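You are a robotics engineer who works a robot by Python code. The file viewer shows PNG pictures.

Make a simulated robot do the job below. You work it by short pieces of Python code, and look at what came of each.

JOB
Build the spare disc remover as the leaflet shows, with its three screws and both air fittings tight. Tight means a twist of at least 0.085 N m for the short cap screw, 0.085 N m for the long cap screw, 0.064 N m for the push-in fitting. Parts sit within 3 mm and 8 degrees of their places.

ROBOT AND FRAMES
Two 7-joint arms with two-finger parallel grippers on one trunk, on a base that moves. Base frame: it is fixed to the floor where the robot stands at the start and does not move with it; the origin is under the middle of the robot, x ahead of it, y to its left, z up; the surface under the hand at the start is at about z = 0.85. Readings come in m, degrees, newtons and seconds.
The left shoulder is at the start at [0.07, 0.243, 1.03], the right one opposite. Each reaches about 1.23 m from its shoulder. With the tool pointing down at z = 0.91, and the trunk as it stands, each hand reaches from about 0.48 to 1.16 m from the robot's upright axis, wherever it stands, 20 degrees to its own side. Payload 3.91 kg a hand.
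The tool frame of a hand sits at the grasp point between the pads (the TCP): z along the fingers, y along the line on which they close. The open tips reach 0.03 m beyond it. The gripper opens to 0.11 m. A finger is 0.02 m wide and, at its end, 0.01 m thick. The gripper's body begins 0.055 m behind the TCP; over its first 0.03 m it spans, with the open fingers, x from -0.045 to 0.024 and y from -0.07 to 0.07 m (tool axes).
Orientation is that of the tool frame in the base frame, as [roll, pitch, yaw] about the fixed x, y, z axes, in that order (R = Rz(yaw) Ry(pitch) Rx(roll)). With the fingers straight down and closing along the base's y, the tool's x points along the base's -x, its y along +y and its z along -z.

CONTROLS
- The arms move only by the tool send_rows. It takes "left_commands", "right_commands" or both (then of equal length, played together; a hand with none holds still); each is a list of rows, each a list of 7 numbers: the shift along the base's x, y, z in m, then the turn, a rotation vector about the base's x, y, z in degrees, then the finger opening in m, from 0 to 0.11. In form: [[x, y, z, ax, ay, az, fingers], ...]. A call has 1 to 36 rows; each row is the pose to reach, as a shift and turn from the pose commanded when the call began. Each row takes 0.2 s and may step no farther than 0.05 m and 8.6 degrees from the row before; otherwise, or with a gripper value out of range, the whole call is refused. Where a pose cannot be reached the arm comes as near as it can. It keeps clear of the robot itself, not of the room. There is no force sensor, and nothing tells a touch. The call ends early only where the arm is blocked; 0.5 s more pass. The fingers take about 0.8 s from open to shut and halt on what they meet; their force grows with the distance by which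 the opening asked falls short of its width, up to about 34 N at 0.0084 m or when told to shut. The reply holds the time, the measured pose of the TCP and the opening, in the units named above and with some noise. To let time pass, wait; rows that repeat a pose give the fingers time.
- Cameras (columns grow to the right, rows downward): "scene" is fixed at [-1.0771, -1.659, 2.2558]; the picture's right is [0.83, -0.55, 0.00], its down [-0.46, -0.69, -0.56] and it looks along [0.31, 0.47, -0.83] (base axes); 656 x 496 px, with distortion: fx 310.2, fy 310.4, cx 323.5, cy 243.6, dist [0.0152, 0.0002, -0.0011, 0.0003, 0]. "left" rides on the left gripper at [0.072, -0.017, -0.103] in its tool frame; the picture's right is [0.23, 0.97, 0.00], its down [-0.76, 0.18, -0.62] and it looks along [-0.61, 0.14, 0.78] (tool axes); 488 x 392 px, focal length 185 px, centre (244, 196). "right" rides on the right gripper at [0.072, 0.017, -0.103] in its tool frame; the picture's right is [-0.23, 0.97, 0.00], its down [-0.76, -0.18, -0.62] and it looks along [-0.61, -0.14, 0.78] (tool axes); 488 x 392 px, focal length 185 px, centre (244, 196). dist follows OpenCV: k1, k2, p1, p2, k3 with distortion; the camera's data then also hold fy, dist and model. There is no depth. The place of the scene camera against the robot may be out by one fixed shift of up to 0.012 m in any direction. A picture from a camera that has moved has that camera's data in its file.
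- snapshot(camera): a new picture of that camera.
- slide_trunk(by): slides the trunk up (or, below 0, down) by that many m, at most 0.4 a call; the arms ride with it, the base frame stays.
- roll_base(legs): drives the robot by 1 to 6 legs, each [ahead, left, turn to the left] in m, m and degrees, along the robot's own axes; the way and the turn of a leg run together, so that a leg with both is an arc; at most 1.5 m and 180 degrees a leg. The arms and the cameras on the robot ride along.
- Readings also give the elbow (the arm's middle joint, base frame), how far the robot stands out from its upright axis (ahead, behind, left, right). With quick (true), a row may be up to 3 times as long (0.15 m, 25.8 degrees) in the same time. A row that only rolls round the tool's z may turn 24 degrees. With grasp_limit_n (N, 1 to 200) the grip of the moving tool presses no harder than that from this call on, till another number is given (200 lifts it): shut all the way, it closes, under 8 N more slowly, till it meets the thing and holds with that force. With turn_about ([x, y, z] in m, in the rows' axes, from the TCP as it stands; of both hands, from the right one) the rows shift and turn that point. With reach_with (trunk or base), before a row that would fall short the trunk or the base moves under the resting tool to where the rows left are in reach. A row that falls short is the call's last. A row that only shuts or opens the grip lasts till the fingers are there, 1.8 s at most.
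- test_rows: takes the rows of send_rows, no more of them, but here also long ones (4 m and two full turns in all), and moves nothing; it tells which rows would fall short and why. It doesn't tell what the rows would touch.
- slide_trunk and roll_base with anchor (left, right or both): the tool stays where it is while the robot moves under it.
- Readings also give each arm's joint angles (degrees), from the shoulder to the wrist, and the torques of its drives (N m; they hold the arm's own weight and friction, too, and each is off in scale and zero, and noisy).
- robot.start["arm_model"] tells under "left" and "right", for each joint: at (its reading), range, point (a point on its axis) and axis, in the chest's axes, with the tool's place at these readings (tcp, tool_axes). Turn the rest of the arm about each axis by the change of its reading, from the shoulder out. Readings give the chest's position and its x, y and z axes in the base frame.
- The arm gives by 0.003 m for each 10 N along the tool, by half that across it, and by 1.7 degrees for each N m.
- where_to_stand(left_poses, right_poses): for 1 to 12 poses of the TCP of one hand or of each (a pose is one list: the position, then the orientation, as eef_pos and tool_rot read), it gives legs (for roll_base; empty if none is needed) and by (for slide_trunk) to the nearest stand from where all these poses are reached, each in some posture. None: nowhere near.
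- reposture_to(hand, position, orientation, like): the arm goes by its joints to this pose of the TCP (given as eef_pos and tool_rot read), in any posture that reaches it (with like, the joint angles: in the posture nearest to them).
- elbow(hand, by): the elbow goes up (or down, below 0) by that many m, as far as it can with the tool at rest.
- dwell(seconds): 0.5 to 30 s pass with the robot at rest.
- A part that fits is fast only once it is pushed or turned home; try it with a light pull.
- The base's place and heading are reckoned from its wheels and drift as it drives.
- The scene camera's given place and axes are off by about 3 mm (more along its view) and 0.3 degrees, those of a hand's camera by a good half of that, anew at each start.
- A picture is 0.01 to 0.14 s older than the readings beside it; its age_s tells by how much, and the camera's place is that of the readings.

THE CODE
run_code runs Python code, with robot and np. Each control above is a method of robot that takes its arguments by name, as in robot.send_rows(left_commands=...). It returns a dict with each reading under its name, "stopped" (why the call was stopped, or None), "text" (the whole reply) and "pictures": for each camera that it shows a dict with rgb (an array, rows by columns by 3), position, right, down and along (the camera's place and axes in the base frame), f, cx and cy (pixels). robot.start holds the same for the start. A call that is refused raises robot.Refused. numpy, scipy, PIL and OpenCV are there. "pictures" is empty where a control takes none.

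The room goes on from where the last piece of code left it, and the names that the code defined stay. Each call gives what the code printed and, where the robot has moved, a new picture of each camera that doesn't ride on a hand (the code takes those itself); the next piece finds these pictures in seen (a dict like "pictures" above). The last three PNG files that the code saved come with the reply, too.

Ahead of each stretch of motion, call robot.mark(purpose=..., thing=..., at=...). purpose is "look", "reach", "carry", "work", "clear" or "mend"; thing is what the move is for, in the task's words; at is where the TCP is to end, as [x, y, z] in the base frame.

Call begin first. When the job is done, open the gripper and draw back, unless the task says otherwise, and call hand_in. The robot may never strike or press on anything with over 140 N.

Request:
begin()

```text
The code runs in /workdir/runs/start0.
clock: 0.0
left_eef_pos: [0.8197, 0.0166, 1.1435]
left_tool_rot: [180.0, 0.0, 180.0]
left_opening: 0.1098
left_joint angles: [105.1, 23.1, -78.1, 82.4, -78.3, 108.9, -117.3]
left_joint torques: [76.42, 1.17, 19.91, -4.79, 0.04, -0.27, 0.31]
left_elbow: [0.5621, 0.4232, 1.1658]
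right_eef_pos: [0.7105, -0.533, 1.1499]
right_tool_rot: [-180.0, -0.1, 179.9]
right_opening: 0.11
right_joint angles: [-20.2, 126.9, 26.7, 94.6, 124.0, -88.6, 19.5]
right_joint torques: [31.09, 31.91, 13.36, -6.12, 0.43, -0.03, 0.42]
right_elbow: [0.22, -0.6645, 1.3364]
trunk travel left (down, up): [-0.475, 0.465]
robot x, y, heading: [0.0009, -0.0022, 0.2]
stands out: [0.882, 0.27, 0.508, 0.765]
chest position: [0.0093, -0.0034, 1.029]
chest axes: [[1.0, 0.0, -0.0093], [0.0, 1.0, 0.0029], [0.0093, -0.0029, 1.0]]
at 0 s; pictures: scene
```

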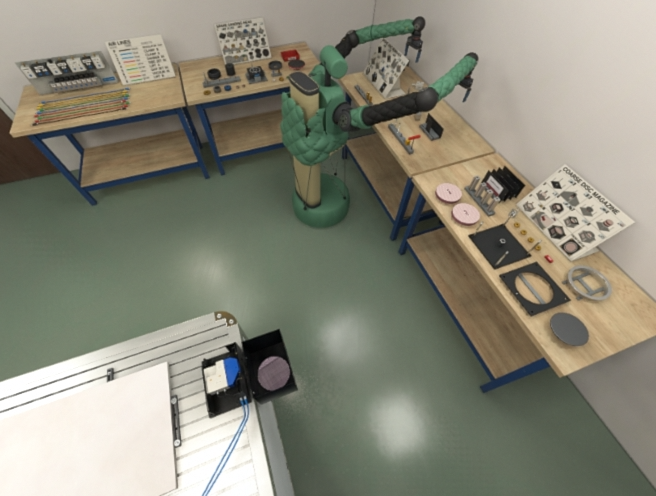

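```python
from PIL import Image
import json
print({k:v for k,v in robot.start.items() if k not in ('pictures','text')})
def save(p,name,s=1):
    im=Image.fromarray(p['rgb'])
    if s!=1: im=im.resize((int(im.width*s),int(im.height*s)),Image.LANCZOS)
    im.save(name)
P={}
for c in ['scene','left','right']:
    r=robot.snapshot(camera=c)
    P[c]=r['pictures'][c]
    print(c,{k:v for k,v in P[c].items() if k!='rgb'})
im=Image.fromarray(P['scene']['rgb']).crop((320,10,520,200)).resize((1200,1140),Image.LANCZOS); im.save('s.png')
save(P['left'],'l.png',2.5);save(P['right'],'r.png',2.5)
```

```text
{'stopped': None, 'clock': 0.0, 'left_eef_pos': [0.8197, 0.0166, 1.1435], 'left_tool_rot': [180.0, 0.0, 180.0], 'left_opening': 0.1098, 'left_joint angles': [105.1, 23.1, -78.1, 82.4, -78.3, 108.9, -117.3], 'left_joint torques': [76.42, 1.17, 19.91, -4.79, 0.04, -0.27, 0.31], 'left_elbow': [0.5621, 0.4232, 1.1658], 'right_eef_pos': [0.7105, -0.533, 1.1499], 'right_tool_rot': [-180.0, -0.1, 179.9], 'right_opening': 0.11, 'right_joint angles': [-20.2, 126.9, 26.7, 94.6, 124.0, -88.6, 19.5], 'right_joint torques': [31.09, 31.91, 13.36, -6.12, 0.43, -0.03, 0.42], 'right_elbow': [0.22, -0.6645, 1.3364], 'trunk travel left (down, up)': [-0.475, 0.465], 'robot x, y, heading': [0.0009, -0.0022, 0.2], 'stands out': [0.882, 0.27, 0.508, 0.765], 'chest position': [0.0093, -0.0034, 1.029], 'chest axes': [[1.0, 0.0, -0.0093], [0.0, 1.0, 0.0029], [0.0093, -0.0029, 1.0]], 'arm_model': {'left': {'at': [105.15, 23.06, -78.1, 82.35, -78.31, 108.87, -117.28], 'range': [[-66.0, 170.0], [-23.0, 147.0], [-147.0, 147.0], [2.0, 144.0], [-164.0, 164.0], [-115.0, 115.0], [-172.0, 172.0]], 'point': [[0.0604, 0.1589, 0.0009], [0.0604, 0.2455, 0.0006], [0.2041, 0.3092, 0.0408], [0.5511, 0.4243, 0.1458], [0.6505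, 0.3092, 0.2069], [0.7959, 0.0243, 0.3207], [0.7969, 0.024, 0.2657]], 'axis': [[0.0, -1.0, 0.0029], [-0.2704, 0.0028, 0.9628], [-0.8858, -0.3924, -0.2476], [0.3423, -0.1924, -0.9197], [-0.4283, 0.8392, -0.335], [0.8883, 0.459, 0.0142], [-0.0182, 0.0044, 0.9998]], 'slides': [False, False, False, False, False, False, False], 'tcp': [0.7994, 0.0234, 0.1307], 'tool_axes': [[-0.9998, -0.0008, -0.0182], [-0.0007, 1.0, -0.0044], [0.0182, -0.0044, -0.9998]]}, 'right': {'at': [-20.17, 126.87, 26.69, 94.6, 124.03, -88.64, 19.46], 'range': [[-66.0, 170.0], [-23.0, 147.0], [-147.0, 147.0], [2.0, 144.0], [-164.0, 164.0], [-115.0, 115.0], [-172.0, 172.0]], 'point': [[0.0604, -0.1529, 0.0018], [0.0604, -0.2395, 0.002], [0.0931, -0.369, 0.0941], [0.2051, -0.6612, 0.3103], [0.3661, -0.6368, 0.3301], [0.6862, -0.5239, 0.3273], [0.6872, -0.5241, 0.2723]], 'axis': [[0.0, -1.0, 0.0029], [-0.9418, 0.001, 0.3361], [0.2016, -0.7984, 0.5674], [-0.1829, 0.5385, 0.8226], [0.943, 0.3327, -0.0081], [0.3328, -0.9429, 0.0108], [0.0183, -0.005, -0.9998]], 'slides': [False, False, False, False, False, False, False], 'tcp': [0.6896, -0.5248, 0.1373], 'tool_axes': [[-0.9998, 0.0002, -0.0183], [0.0003, 1.0, -0.005], [0.0183, -0.005, -0.9998]]}}}
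scene {'position': array([-1.0771, -1.659 ,  2.2558]), 'right': array([ 0.8342, -0.5515,  0.    ]), 'down': array([-0.4554, -0.6888, -0.564 ]), 'along': array([ 0.311 ,  0.4705, -0.8257]), 'f': 310.2, 'cx': 323.5, 'cy': 243.6, 'fy': 310.4, 'dist': array([ 0.0152,  0.0002, -0.0011,  0.0003,  0.    ]), 'model': 'radial', 'age_s': 0.04}
left {'position': array([ 7.4890e-01, -3.0000e-04,  1.2475e+00]), 'right': array([-0.2279,  0.9737,  0.0018]), 'down': array([0.7624, 0.1773, 0.6224]), 'along': array([ 0.6057,  0.1432, -0.7827]), 'f': 184.8, 'cx': 244.0, 'cy': 196.0, 'age_s': 0.025}
right {'position': array([ 0.6395, -0.5156,  1.2519]), 'right': array([0.2279, 0.9737, 0.0016]), 'down': array([ 0.7618, -0.1794,  0.6225]), 'along': array([ 0.6064, -0.1407, -0.7826]), 'f': 184.8, 'cx': 244.0, 'cy': 196.0, 'age_s': 0.045}
at 0 s; pictures: s.png, l.png, r.png
```

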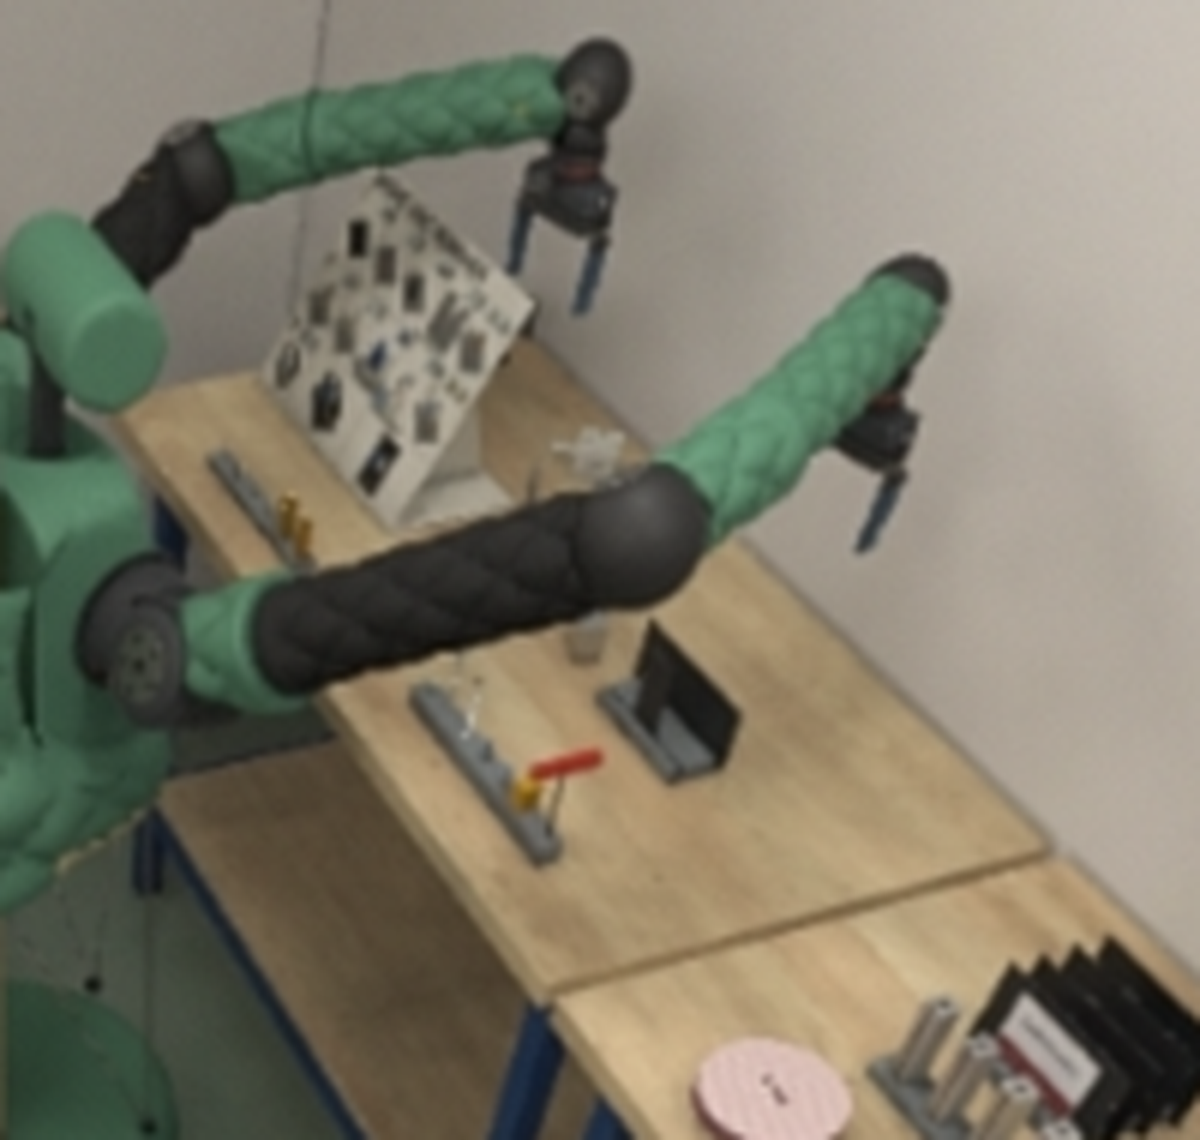

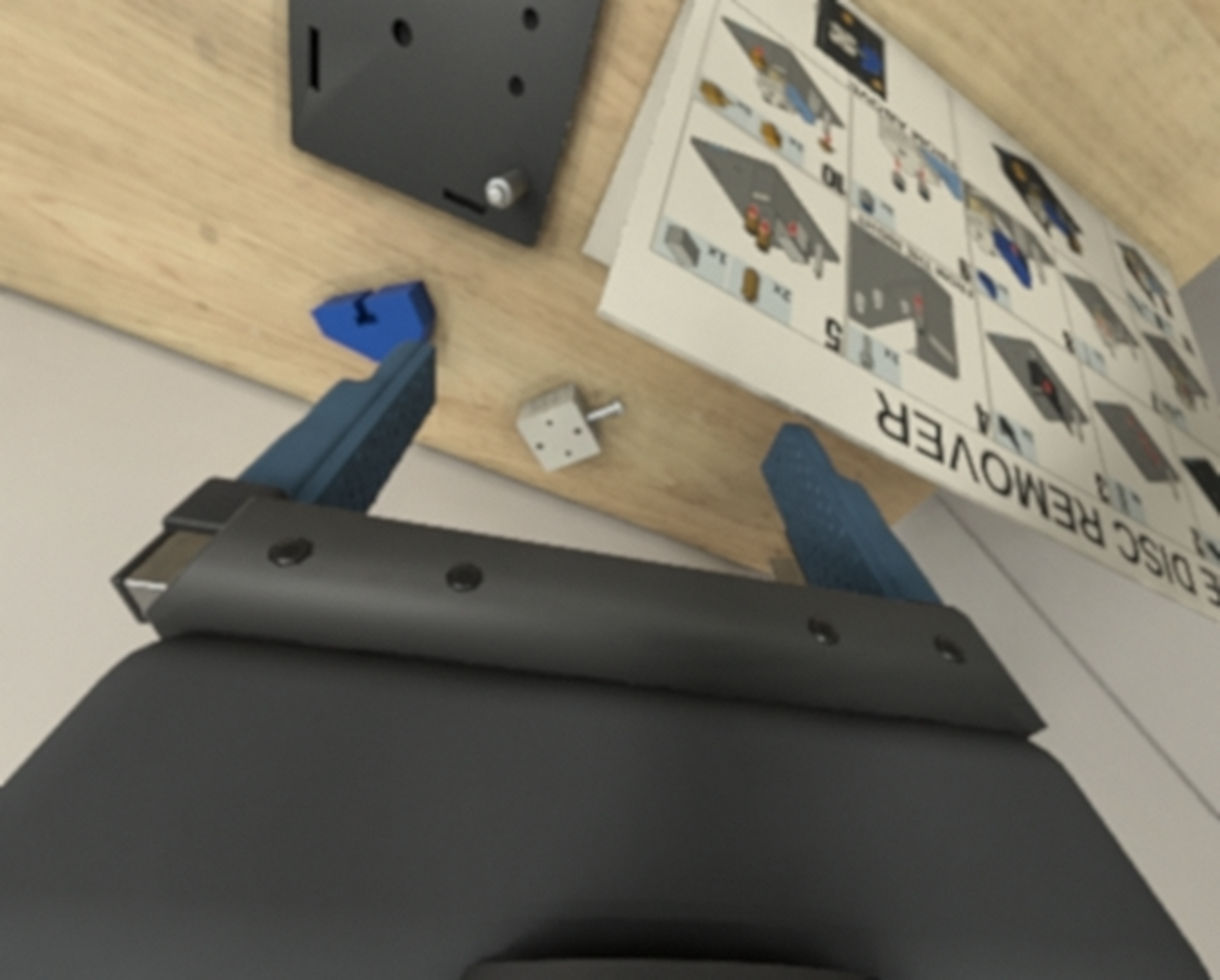

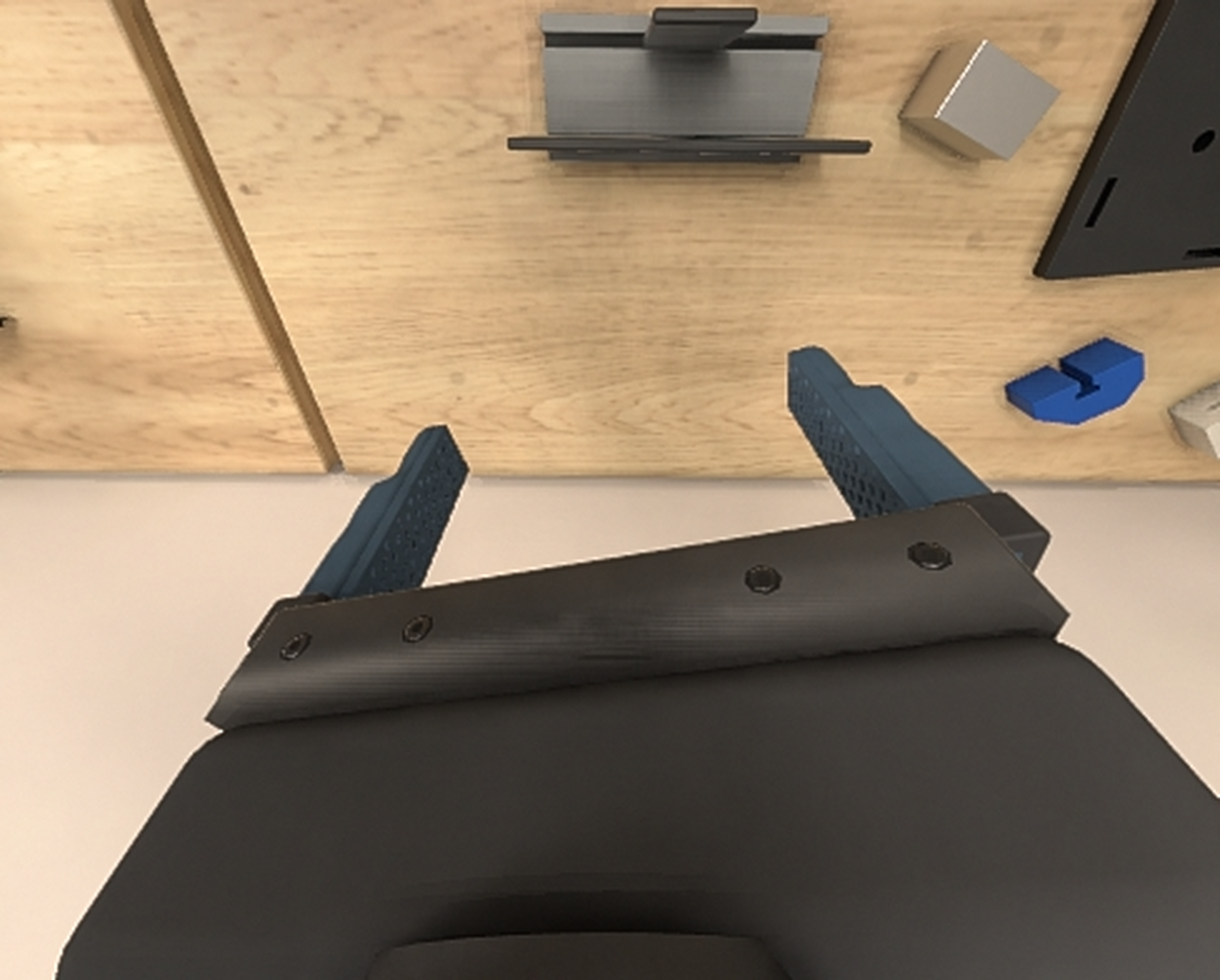

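```python
import cv2
from scipy.spatial.transform import Rotation as Rot
from PIL import ImageDraw
def camM(p): return np.array([p['right'],p['down'],p['along']],float)
def orth(M):
    u,s,vt=np.linalg.svd(M); return u@vt
def proj(p,X):
    X=np.asarray(X,float); q=(X-p['position'])@orth(camM(p)).T
    x=q[...,0]/q[...,2]; y=q[...,1]/q[...,2]
    if 'dist' in p:
        k1,k2,p1,p2,k3=p['dist']; r2=x*x+y*y; f=1+k1*r2+k2*r2**2+k3*r2**3
        x,y=x*f+2*p1*x*y+p2*(r2+2*x*x), y*f+p1*(r2+2*y*y)+2*p2*x*y
    u=x*p['f']+p['cx']; v=y*p.get('fy',p['f'])+p['cy']
    bad=q[...,2]<=1e-4
    u=np.where(bad,-1e4,u); v=np.where(bad,-1e4,v)
    return np.stack([u,v],-1)
def ray(p,u,v):
    x=(u-p['cx'])/p['f']; y=(v-p['cy'])/p.get('fy',p['f'])
    if 'dist' in p:
        K=np.array([[p['f'],0,p['cx']],[0,p['fy'],p['cy']],[0,0,1]])
        x,y=cv2.undistortPoints(np.array([[[u,v]]],float),K,np.array(p['dist']))[0,0]
    d=orth(camM(p)).T@np.array([x,y,1.]); return d/np.linalg.norm(d)
def onz(p,u,v,z):
    d=ray(p,u,v); o=np.array(p['position']); return o+d*(z-o[2])/d[2]
def tri(obs):
    A=np.zeros((3,3));b=np.zeros(3)
    for p,u,v in obs:
        d=ray(p,u,v);M=np.eye(3)-np.outer(d,d);A+=M;b+=M@p['position']
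    X=np.linalg.solve(A,b)
    return X,[np.round(proj(p,X)-[u,v],1) for p,u,v in obs]
def plane_view(p,O,U,V,w,h,res):
    # O top-left, U right unit, V down unit
    a,b=np.meshgrid(np.arange(int(w/res))*res,np.arange(int(h/res))*res)
    X=np.array(O)+a[...,None]*np.array(U)+b[...,None]*np.array(V)
    uv=proj(p,X).astype(np.float32)
    return cv2.remap(p['rgb'],uv[...,0],uv[...,1],cv2.INTER_CUBIC)
def top(p,x0,x1,y0,y1,z,res=0.001,step=0.05,name=None):
    im=Image.fromarray(plane_view(p,[x1,y1,z],[0,-1,0],[-1,0,0],y1-y0,x1-x0,res))
    d=ImageDraw.Draw(im,'RGBA')
    if step:
      for x in np.arange(np.ceil(x0/step-1e-6)*step,x1+1e-6,step):
        r=(x1-x)/res; d.line([(0,r),(im.width,r)],fill=(0,255,255,70)); d.text((2,r+1),'%.3f'%x,fill=(255,0,0,255))
      for y in np.arange(np.ceil(y0/step-1e-6)*step,y1+1e-6,step):
        c=(y1-y)/res; d.line([(c,0),(c,im.height)],fill=(0,255,255,70)); d.text((c+2,2),'%.3f'%y,fill=(255,0,0,255))
    if name: im.save(name)
    return im
# average several standing pictures for less grain
def snap(c,n=3):
    ps=[robot.snapshot(camera=c)['pictures'][c] for _ in range(n)]
    p=dict(ps[-1]); p['rgb']=np.mean([q['rgb'].astype(float) for q in ps],0).round().astype(np.uint8)
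    for k in ['position','right','down','along']: p[k]=np.mean([q[k] for q in ps],0)
    return p
S0=snap('scene',6); L0=snap('left',4); R0=snap('right',4)
top(S0,0.2,1.3,-0.9,0.9,0.85,res=0.0015,step=0.1,name='s.png')
top(L0,0.6,1.3,-0.5,0.6,0.85,res=0.001,step=0.1,name='l.png')
top(R0,0.55,1.3,-0.9,0.2,0.85,res=0.001,step=0.1,name='r.png')
```

```text
at 0 s; pictures: s.png, l.png, r.png
```

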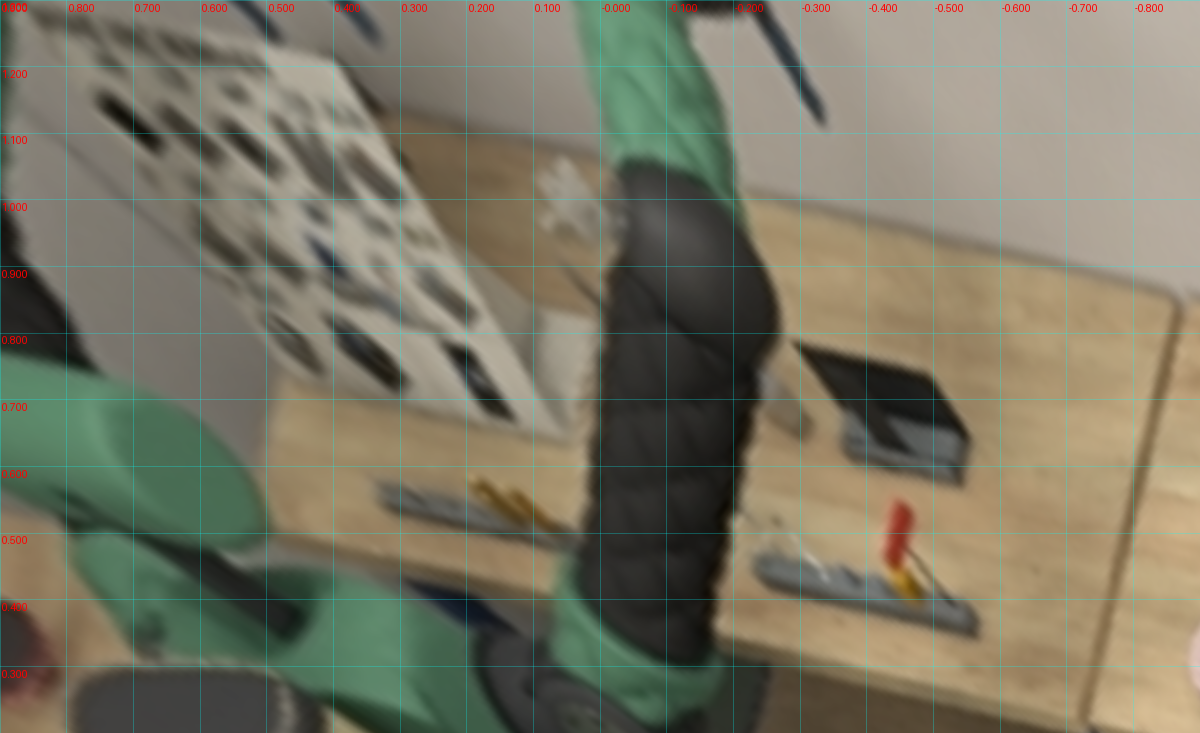

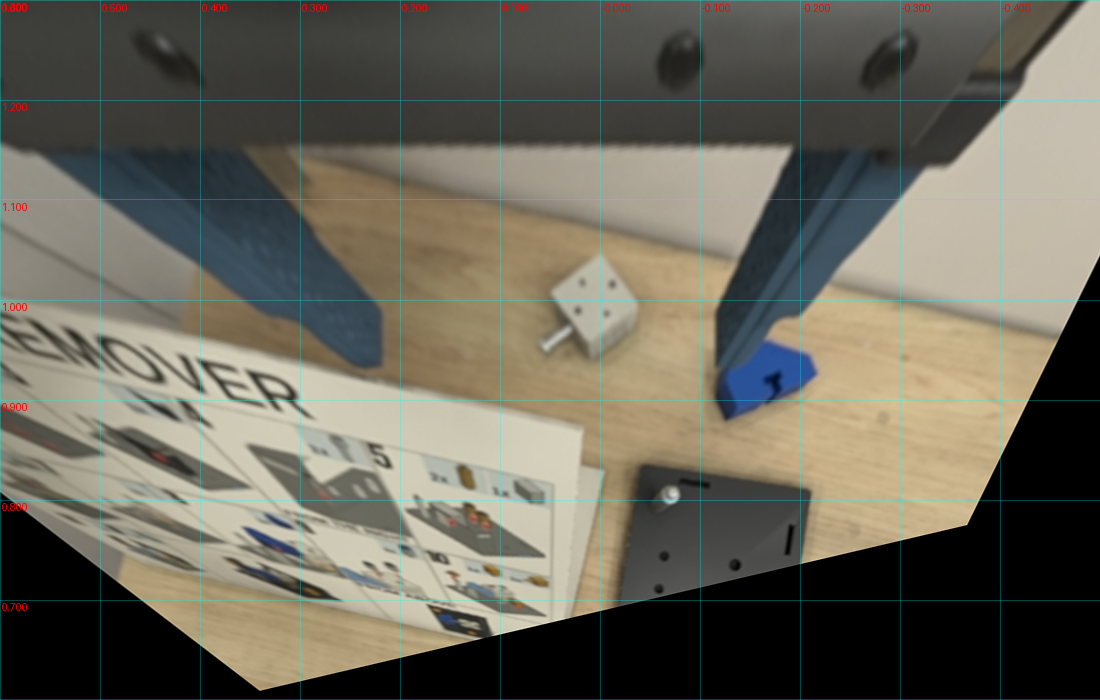

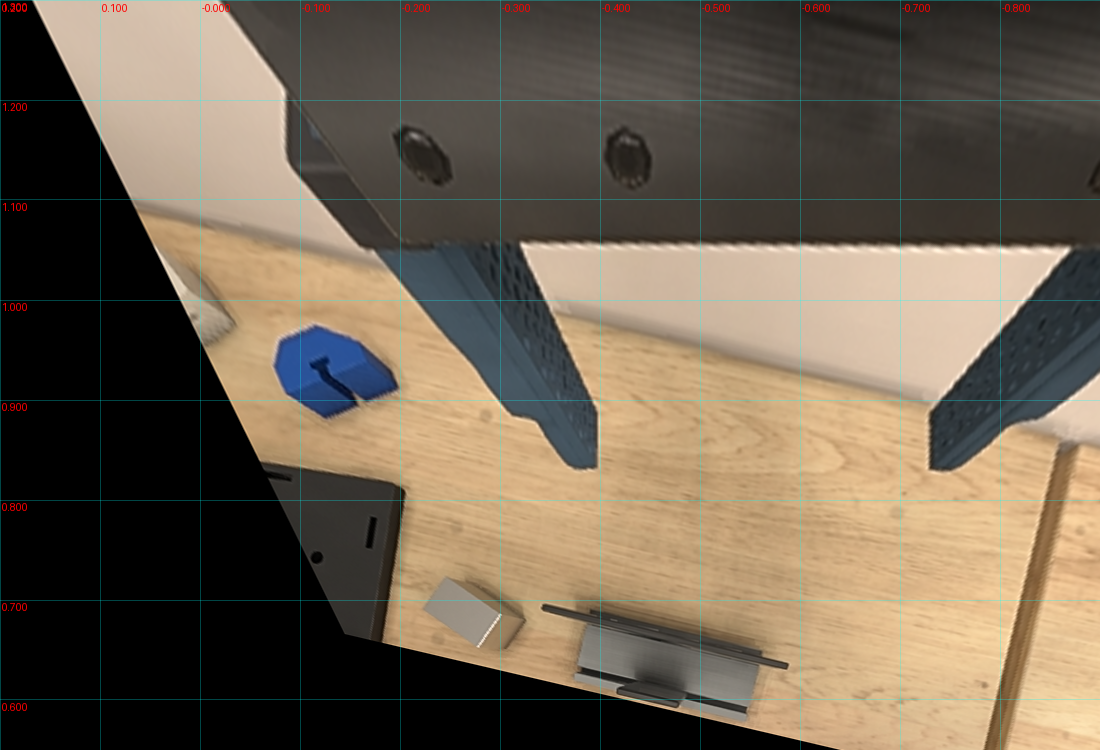

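```python
TR,e=tri([(L0,600/2.5-.3,315/2.5-.3),(S0,535/6+320-.4,303/6+10-.4)]);print(TR,e)
BR=onz(S0,392/6+320-.4,525/6+10-.4,0.85);BL=onz(S0,260/6+320-.4,372/6+10-.4,0.85)
TL=onz(S0,378/6+320-.4,175/6+10-.4,TR[2]);print(BR,BL,TL)
U=(BR-BL);w=np.linalg.norm(U);U/=w;V=BR-TR;V-=U*(V@U);h=np.linalg.norm(V);V/=h;print(w,h,U,V,np.cross(U,V))
Image.fromarray(plane_view(L0,TR-U*(w+0.02)-V*0.02,U,V,w+0.04,h+0.04,0.0004)).save('l.png')
Image.fromarray(plane_view(S0,TR-U*(w+0.02)-V*0.02,U,V,w+0.04,h+0.04,0.0005)).save('s.png')
```

```text
[0.78733954 0.0101029  1.11270422] [array([ 5.9, -4.5]), array([ 0.7, -0.1])]
[0.64938055 0.05770056 0.85      ] [0.74245286 0.46883866 0.85      ] [0.83929698 0.38376951 1.11270422]
0.4215412187168233 0.30009483812582466 [-0.22079053 -0.97532125  0.        ] [-0.4714625   0.10672838 -0.875404  ] [ 0.85380012 -0.19328092 -0.48339201]
at 0 s; pictures: l.png, s.png
```

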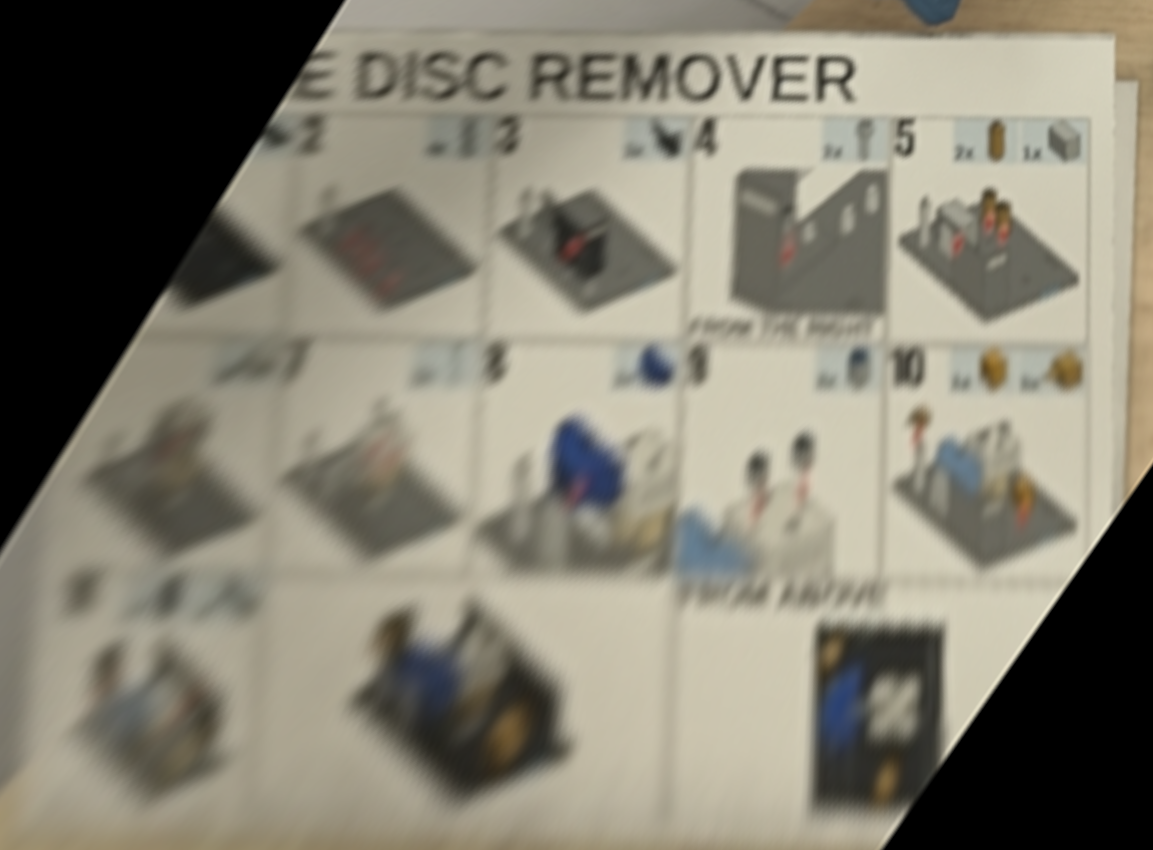

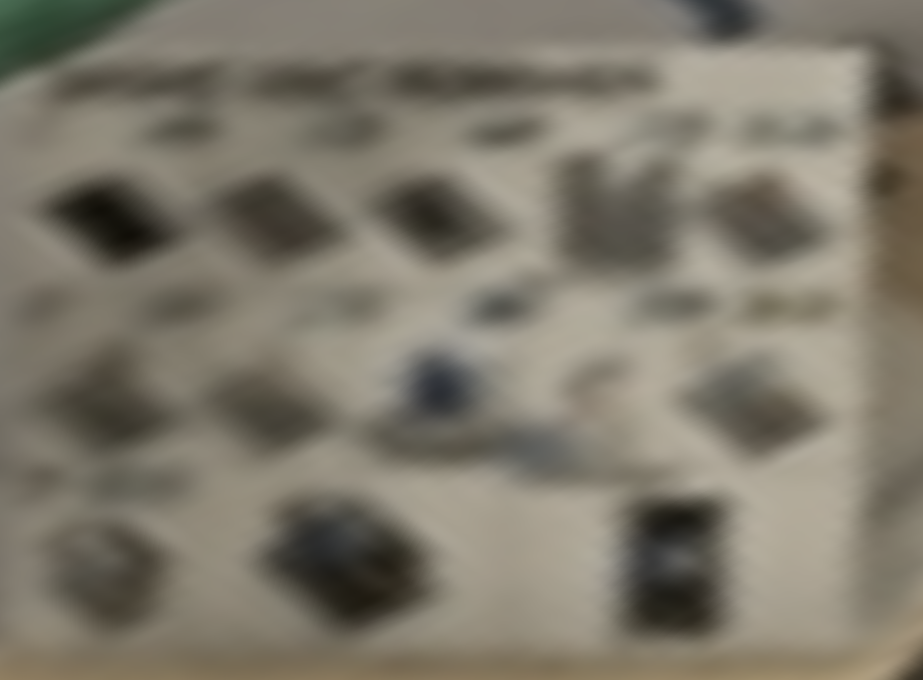

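```python
import time
def Rrpy(rpy): return Rot.from_euler('xyz',rpy,degrees=True).as_matrix()
def rpy(R): return Rot.from_matrix(R).as_euler('xyz',degrees=True)
def Rv(ax,deg): 
    ax=np.array(ax,float); return Rot.from_rotvec(ax/np.linalg.norm(ax)*np.radians(deg)).as_matrix()
def Rz(d): return Rv([0,0,1],d)
DOWN=np.diag([-1.,1,-1])
def Rd(yaw): return Rz(yaw)@DOWN
last=dict(robot.start)
cmd={h:[np.array(last[h+'_eef_pos']),Rrpy(last[h+'_tool_rot']),0.11] for h in ['left','right']}
for h in cmd: cmd[h][1]=DOWN.copy()
def ang(Ra,Rb): return np.degrees(np.linalg.norm(Rot.from_matrix(Rb@Ra.T).as_rotvec()))
def path(h,wps,v=0.04,w=7.5,n=None,ease=True):
    """wps: list of (pos,R,grip) ; None keeps. returns dense list of poses"""
    pts=[tuple(cmd[h])]
    for wp in wps:
        wp=list(wp)+[None]*(3-len(wp))
        pts.append(tuple(pts[-1][i] if wp[i] is None else (np.array(wp[i],float) if i<2 else wp[i]) for i in range(3)))
    L=[max(np.linalg.norm(b[0]-a[0])/v,ang(a[1],b[1])/w,abs(b[2]-a[2])/0.05,1e-6) for a,b in zip(pts,pts[1:])]
    T=np.concatenate([[0],np.cumsum(L)])
    if n is None: n=int(np.ceil(T[-1]))+(1 if ease and T[-1]>1.5 else 0)
    n=max(n,1)
    st=np.ones(n)
    if ease and n>=3 and (n-1)>=T[-1]-1e-9: st[0]=0.6; st[-1]=0.4
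    s=np.cumsum(st)/st.sum()*T[-1]
    out=[]
    for t in s:
        i=min(np.searchsorted(T,t-1e-9,side='left')-1,len(L)-1); i=max(i,0)
        f=min((t-T[i])/L[i],1); a,b=pts[i],pts[i+1]
        out.append((a[0]+(b[0]-a[0])*f, Rot.from_rotvec(Rot.from_matrix(b[1]@a[1].T).as_rotvec()*f).as_matrix()@a[1], a[2]+(b[2]-a[2])*f))
    out[-1]=pts[-1]
    return out
def torows(h,ps):
    p0,R0_,_=cmd[h]
    return [[*map(float,p-p0),*map(float,np.degrees(Rot.from_matrix(R@R0_.T).as_rotvec())),float(np.clip(g,0,0.11))] for p,R,g in ps]
def meas(h,r=None):
    r=r or last; return np.array(r[h+'_eef_pos']),Rrpy(r[h+'_tool_rot'])
def show(h):
    p,R=meas(h); print(h,'pos',p,'err mm',np.round((p-cmd[h][0])*1000,1),'rot err',np.round(np.degrees(Rot.from_matrix(R@cmd[h][1].T).as_rotvec()),1),'open',last[h+'_opening'],'q',last[h+'_joint angles'],'t',last['clock'])
def play(d,quiet=False,**kw):
    global last
    n=max(len(v) for v in d.values())
    d={h:list(v)+[v[-1]]*(n-len(v)) for h,v in d.items()}
    for i in range(0,n,36):
        a={h+'_commands':torows(h,v[i:i+36]) for h,v in d.items()}
        r=robot.send_rows(**a,**kw); last=r
        for h,v in d.items(): cmd[h]=list(v[i:i+36][-1])
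        if r['stopped']:
            print('STOPPED',r['stopped']); print(r['text'])
            for h in d: show(h)
            raise RuntimeError('stopped')
    if not quiet:
        for h in d: show(h)
    return r
def go(h,wps,v=0.04,w=7.5,n=None,quiet=False,**kw): return play({h:path(h,wps,v,w,n)},quiet=quiet,**kw)
def test(h,wps,v=0.045,w=8):
    ps=path(h,wps,v,w)
    if len(ps)>36: ps=path(h,wps,v,w,n=36)
    r=robot.test_rows(**{h+'_commands':torows(h,ps)}); print(r['text']); return r
CAM={}
for h,p in [('left',L0),('right',R0)]:
    CAM[h]=(np.array([0.072,-0.017 if h=='left' else 0.017,-0.103]), (DOWN.T@orth(camM(p)).T))
    print(h,np.round(CAM[h][1].T,3))
nL=-np.cross(U,V)
TLc=TR-U*w
def leafpose(h,u,v,d):
    C=TLc+U*u+V*v+nL*d
    Rc=np.array([-U,-V,-nL]).T
    Rt=Rc@CAM[h][1].T
    return C-Rt@CAM[h][0],Rt
for vv in [-0.01,0.06,0.13]:
    p,R=leafpose('left',0.21,vv,0.19); print(p,rpy(R),[round(((p+R@np.array([x,y,z]))-TLc)@nL,3) for x,y,z in [(0,.065,.03),(0,-.065,.03),(-.045,.07,-.055),(-.045,-.07,-.055)]])
p1,R1=leafpose('left',0.21,-0.01,0.19)
test('left',[([0.78,0.05,1.20],DOWN),([0.68,0.17,1.19],R1),(p1,R1)])
```

```text
left [[ 0.228  0.974 -0.002]
 [-0.762  0.177 -0.622]
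 [-0.606  0.143  0.783]]
right [[-0.228  0.974 -0.002]
 [-0.762 -0.179 -0.623]
 [-0.606 -0.141  0.783]]
[0.78175071 0.22822056 1.14664599] [174.67949846  21.99916851 153.01597281] [np.float64(0.031), np.float64(0.049), np.float64(0.069), np.float64(0.089)]
[0.74874834 0.23569155 1.08536771] [174.67949846  21.99916851 153.01597281] [np.float64(0.031), np.float64(0.049), np.float64(0.069), np.float64(0.089)]
[0.71574596 0.24316253 1.02408943] [174.67949846  21.99916851 153.01597281] [np.float64(0.031), np.float64(0.049), np.float64(0.069), np.float64(0.089)]
every row is in reach
at 0 s; pictures: scene
```

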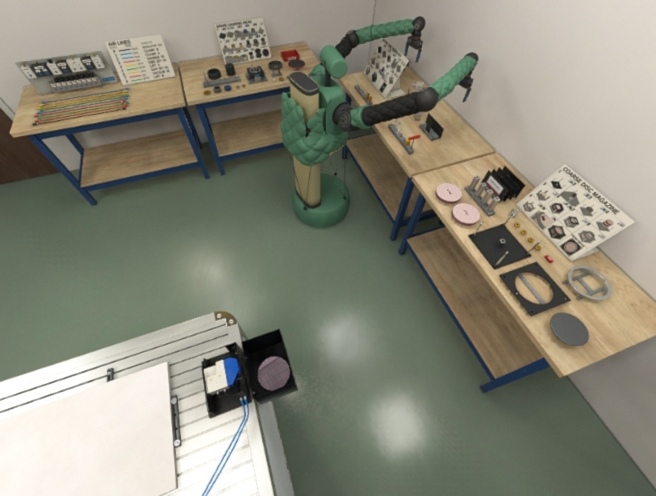

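```python
robot.mark(purpose='look',thing='leaflet',at=list(p1))
go('left',[([0.805,0.03,1.18],DOWN),([0.77,0.17,1.18],R1),(p1,R1)])
LA=snap('left',12)
def leaf(p,u0,u1,v0,v1,res,name=None):
    im=plane_view(p,TLc+U*u0+V*v0,U,V,u1-u0,v1-v0,res)
    if name: Image.fromarray(im).save(name)
    return im
def rot180(p,name,s=2.5,crop=None):
    im=Image.fromarray(p['rgb'])
    if crop: im=im.crop(crop)
    im=im.rotate(180); im.resize((int(im.width*s),int(im.height*s)),Image.LANCZOS).save(name)
rot180(LA,'l.png',3,(0,0,488,260))
```

```text
left pos [0.7825 0.2273 1.1491] err mm [ 0.7 -0.9  2.5] rot err [ 0.  -0.1  0.3] open 0.1098 q [111.7, 49.6, -85.0, 104.3, -86.6, 90.2, -150.0] t 2.9
at 3 s; pictures: scene, l.png
```

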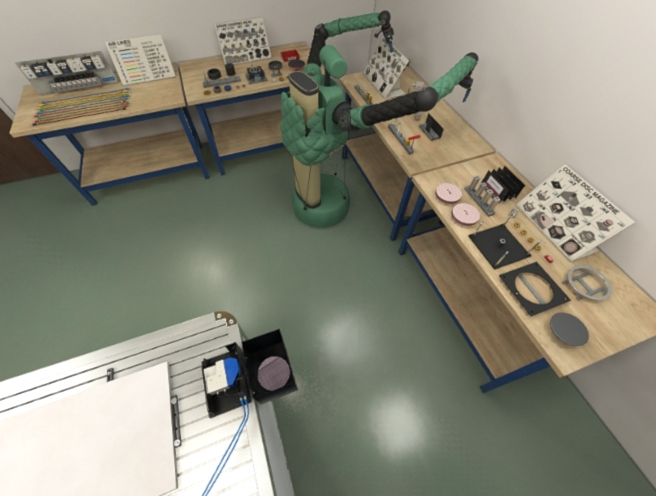

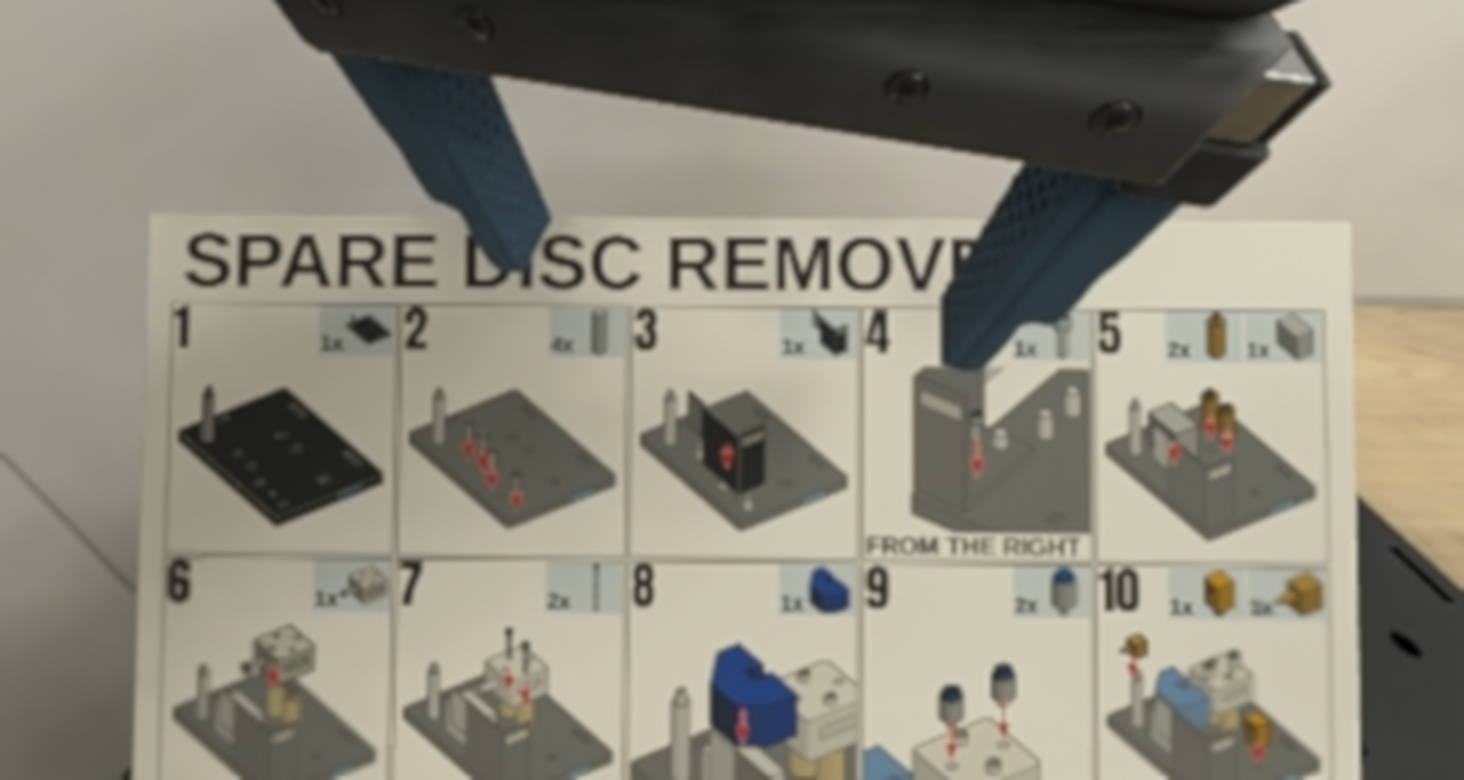

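```python
t=time.time()
def snapf(c,n=8):
    ps=[robot.snapshot(camera=c)['pictures'][c] for _ in range(n)]
    p=dict(ps[-1]); p['flt']=np.mean([q['rgb'].astype(np.float32) for q in ps],0); p['rgb']=p['flt'].round().astype(np.uint8)
    for k in ['position','right','down','along']: p[k]=np.mean([q[k] for q in ps],0)
    p['sd']=np.std([q['rgb'].astype(np.float32) for q in ps],0).mean(); p['possd']=np.std([q['position'] for q in ps],0)
    return p
LA=snapf('left',30); print(time.time()-t,LA['sd'],LA['possd'])
def deconv(f,sig,k):
    pad=16; g=np.pad(f,((pad,pad),(pad,pad),(0,0)),mode='reflect')
    fy=np.fft.fftfreq(g.shape[0])[:,None]; fx=np.fft.fftfreq(g.shape[1])[None]
    H=np.exp(-2*np.pi**2*sig**2*(fx**2+fy**2)); W=H/(H*H+k)*(1+k)
    o=np.real(np.fft.ifft2(np.fft.fft2(g,axes=(0,1))*W[...,None],axes=(0,1)))
    return np.clip(o[pad:-pad,pad:-pad],0,255).astype(np.uint8)
def sharp(p,sig=0.9,k=0.003):
    q=dict(p); q['rgb']=deconv(p['flt'],sig,k); return q
Q=sharp(LA)
rot180(Q,'a.png',6,(245,0,445,165)); rot180(Q,'b.png',6,(30,0,280,165))
```

```text
8.356265783309937 4.045382 [3.33066907e-16 1.66533454e-16 2.22044605e-16]
at 3 s; pictures: a.png, b.png
```

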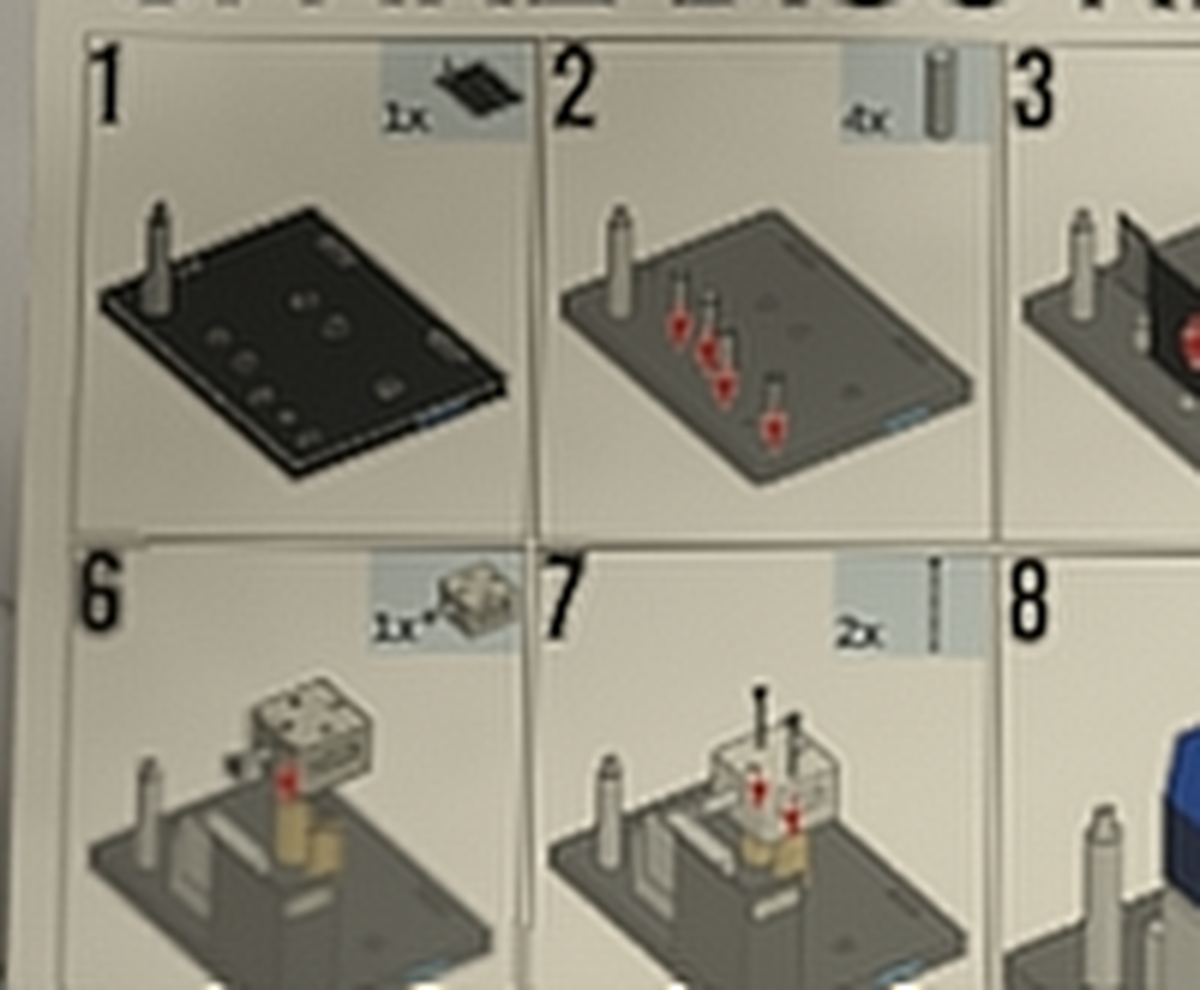

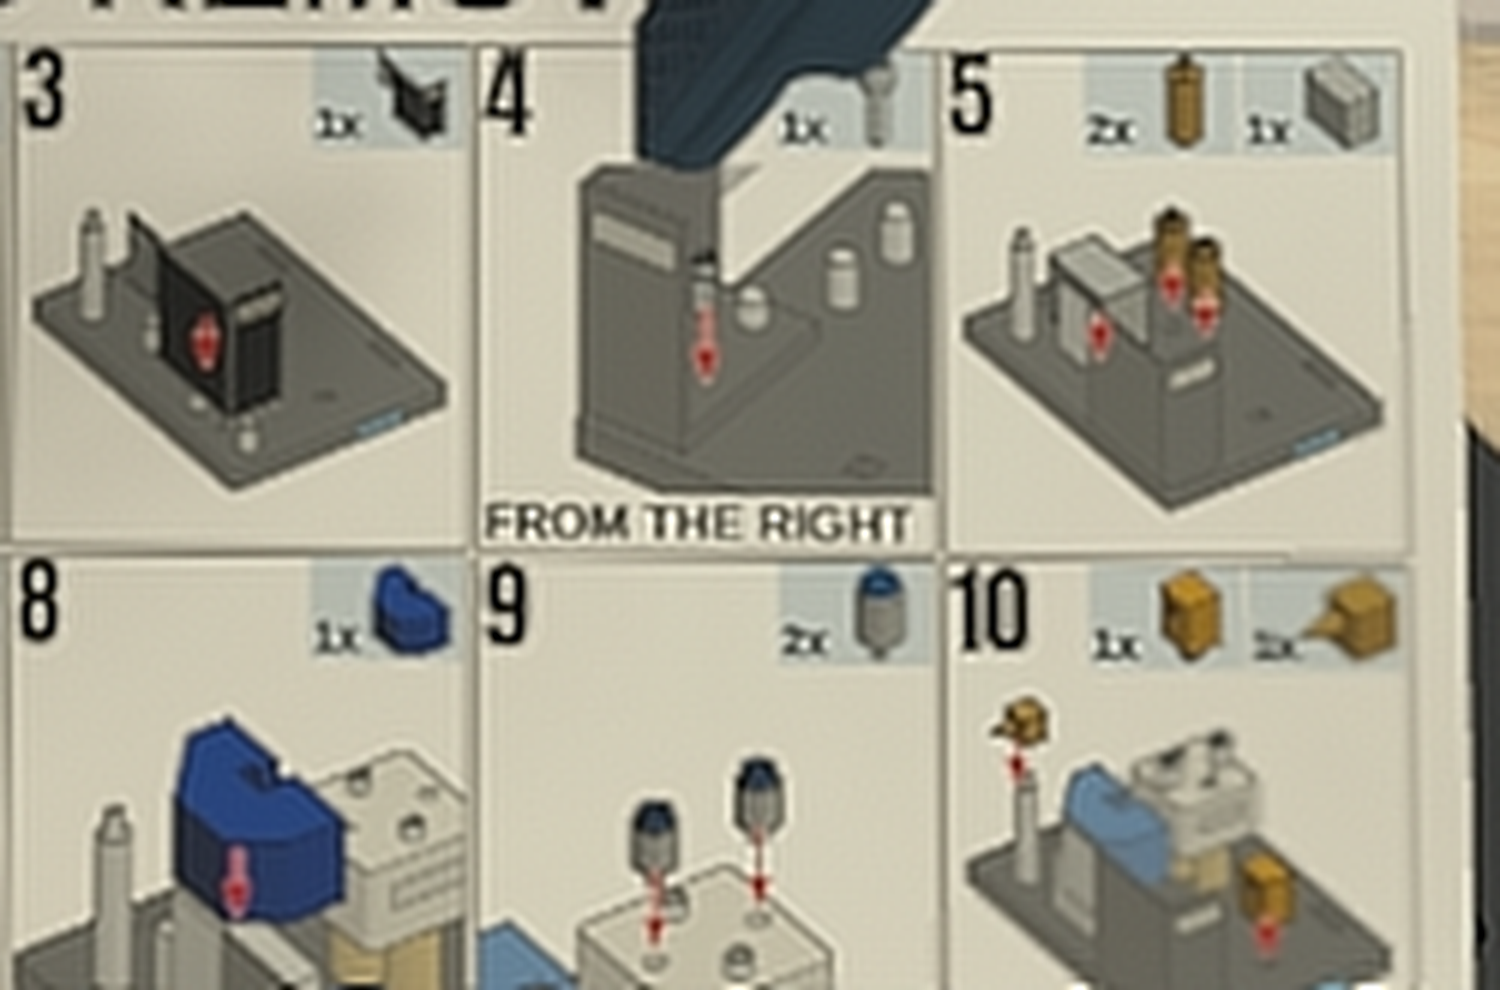

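```python
p2,R2=leafpose('left',0.21,0.06,0.187); p3,R3=leafpose('left',0.21,0.135,0.187)
robot.mark(purpose='look',thing='leaflet',at=list(p3))
go('left',[(p2,R2)]); LB=snapf('left',30)
go('left',[(p3,R3)]); LC=snapf('left',30)
Q=sharp(LB); rot180(Q,'a.png',6,(230,0,470,165)); rot180(Q,'b.png',6,(20,0,280,165))
rot180(sharp(LC),'c.png',3.5,(20,0,470,200))
```

```text
left pos [0.7499 0.2359 1.0867] err mm [-1.4  0.8  2.8] rot err [ 0.  -0.1  0.3] open 0.1098 q [108.9, 53.9, -86.6, 112.1, -89.3, 87.0, -146.6] t 3.9
left pos [0.7165 0.2447 1.0224] err mm [0.5 1.6 4.1] rot err [ 0.  -0.1  0.3] open 0.1098 q [105.9, 58.0, -88.6, 119.2, -92.8, 83.6, -143.6] t 5.1
at 5 s; pictures: scene, a.png, b.png, c.png
```

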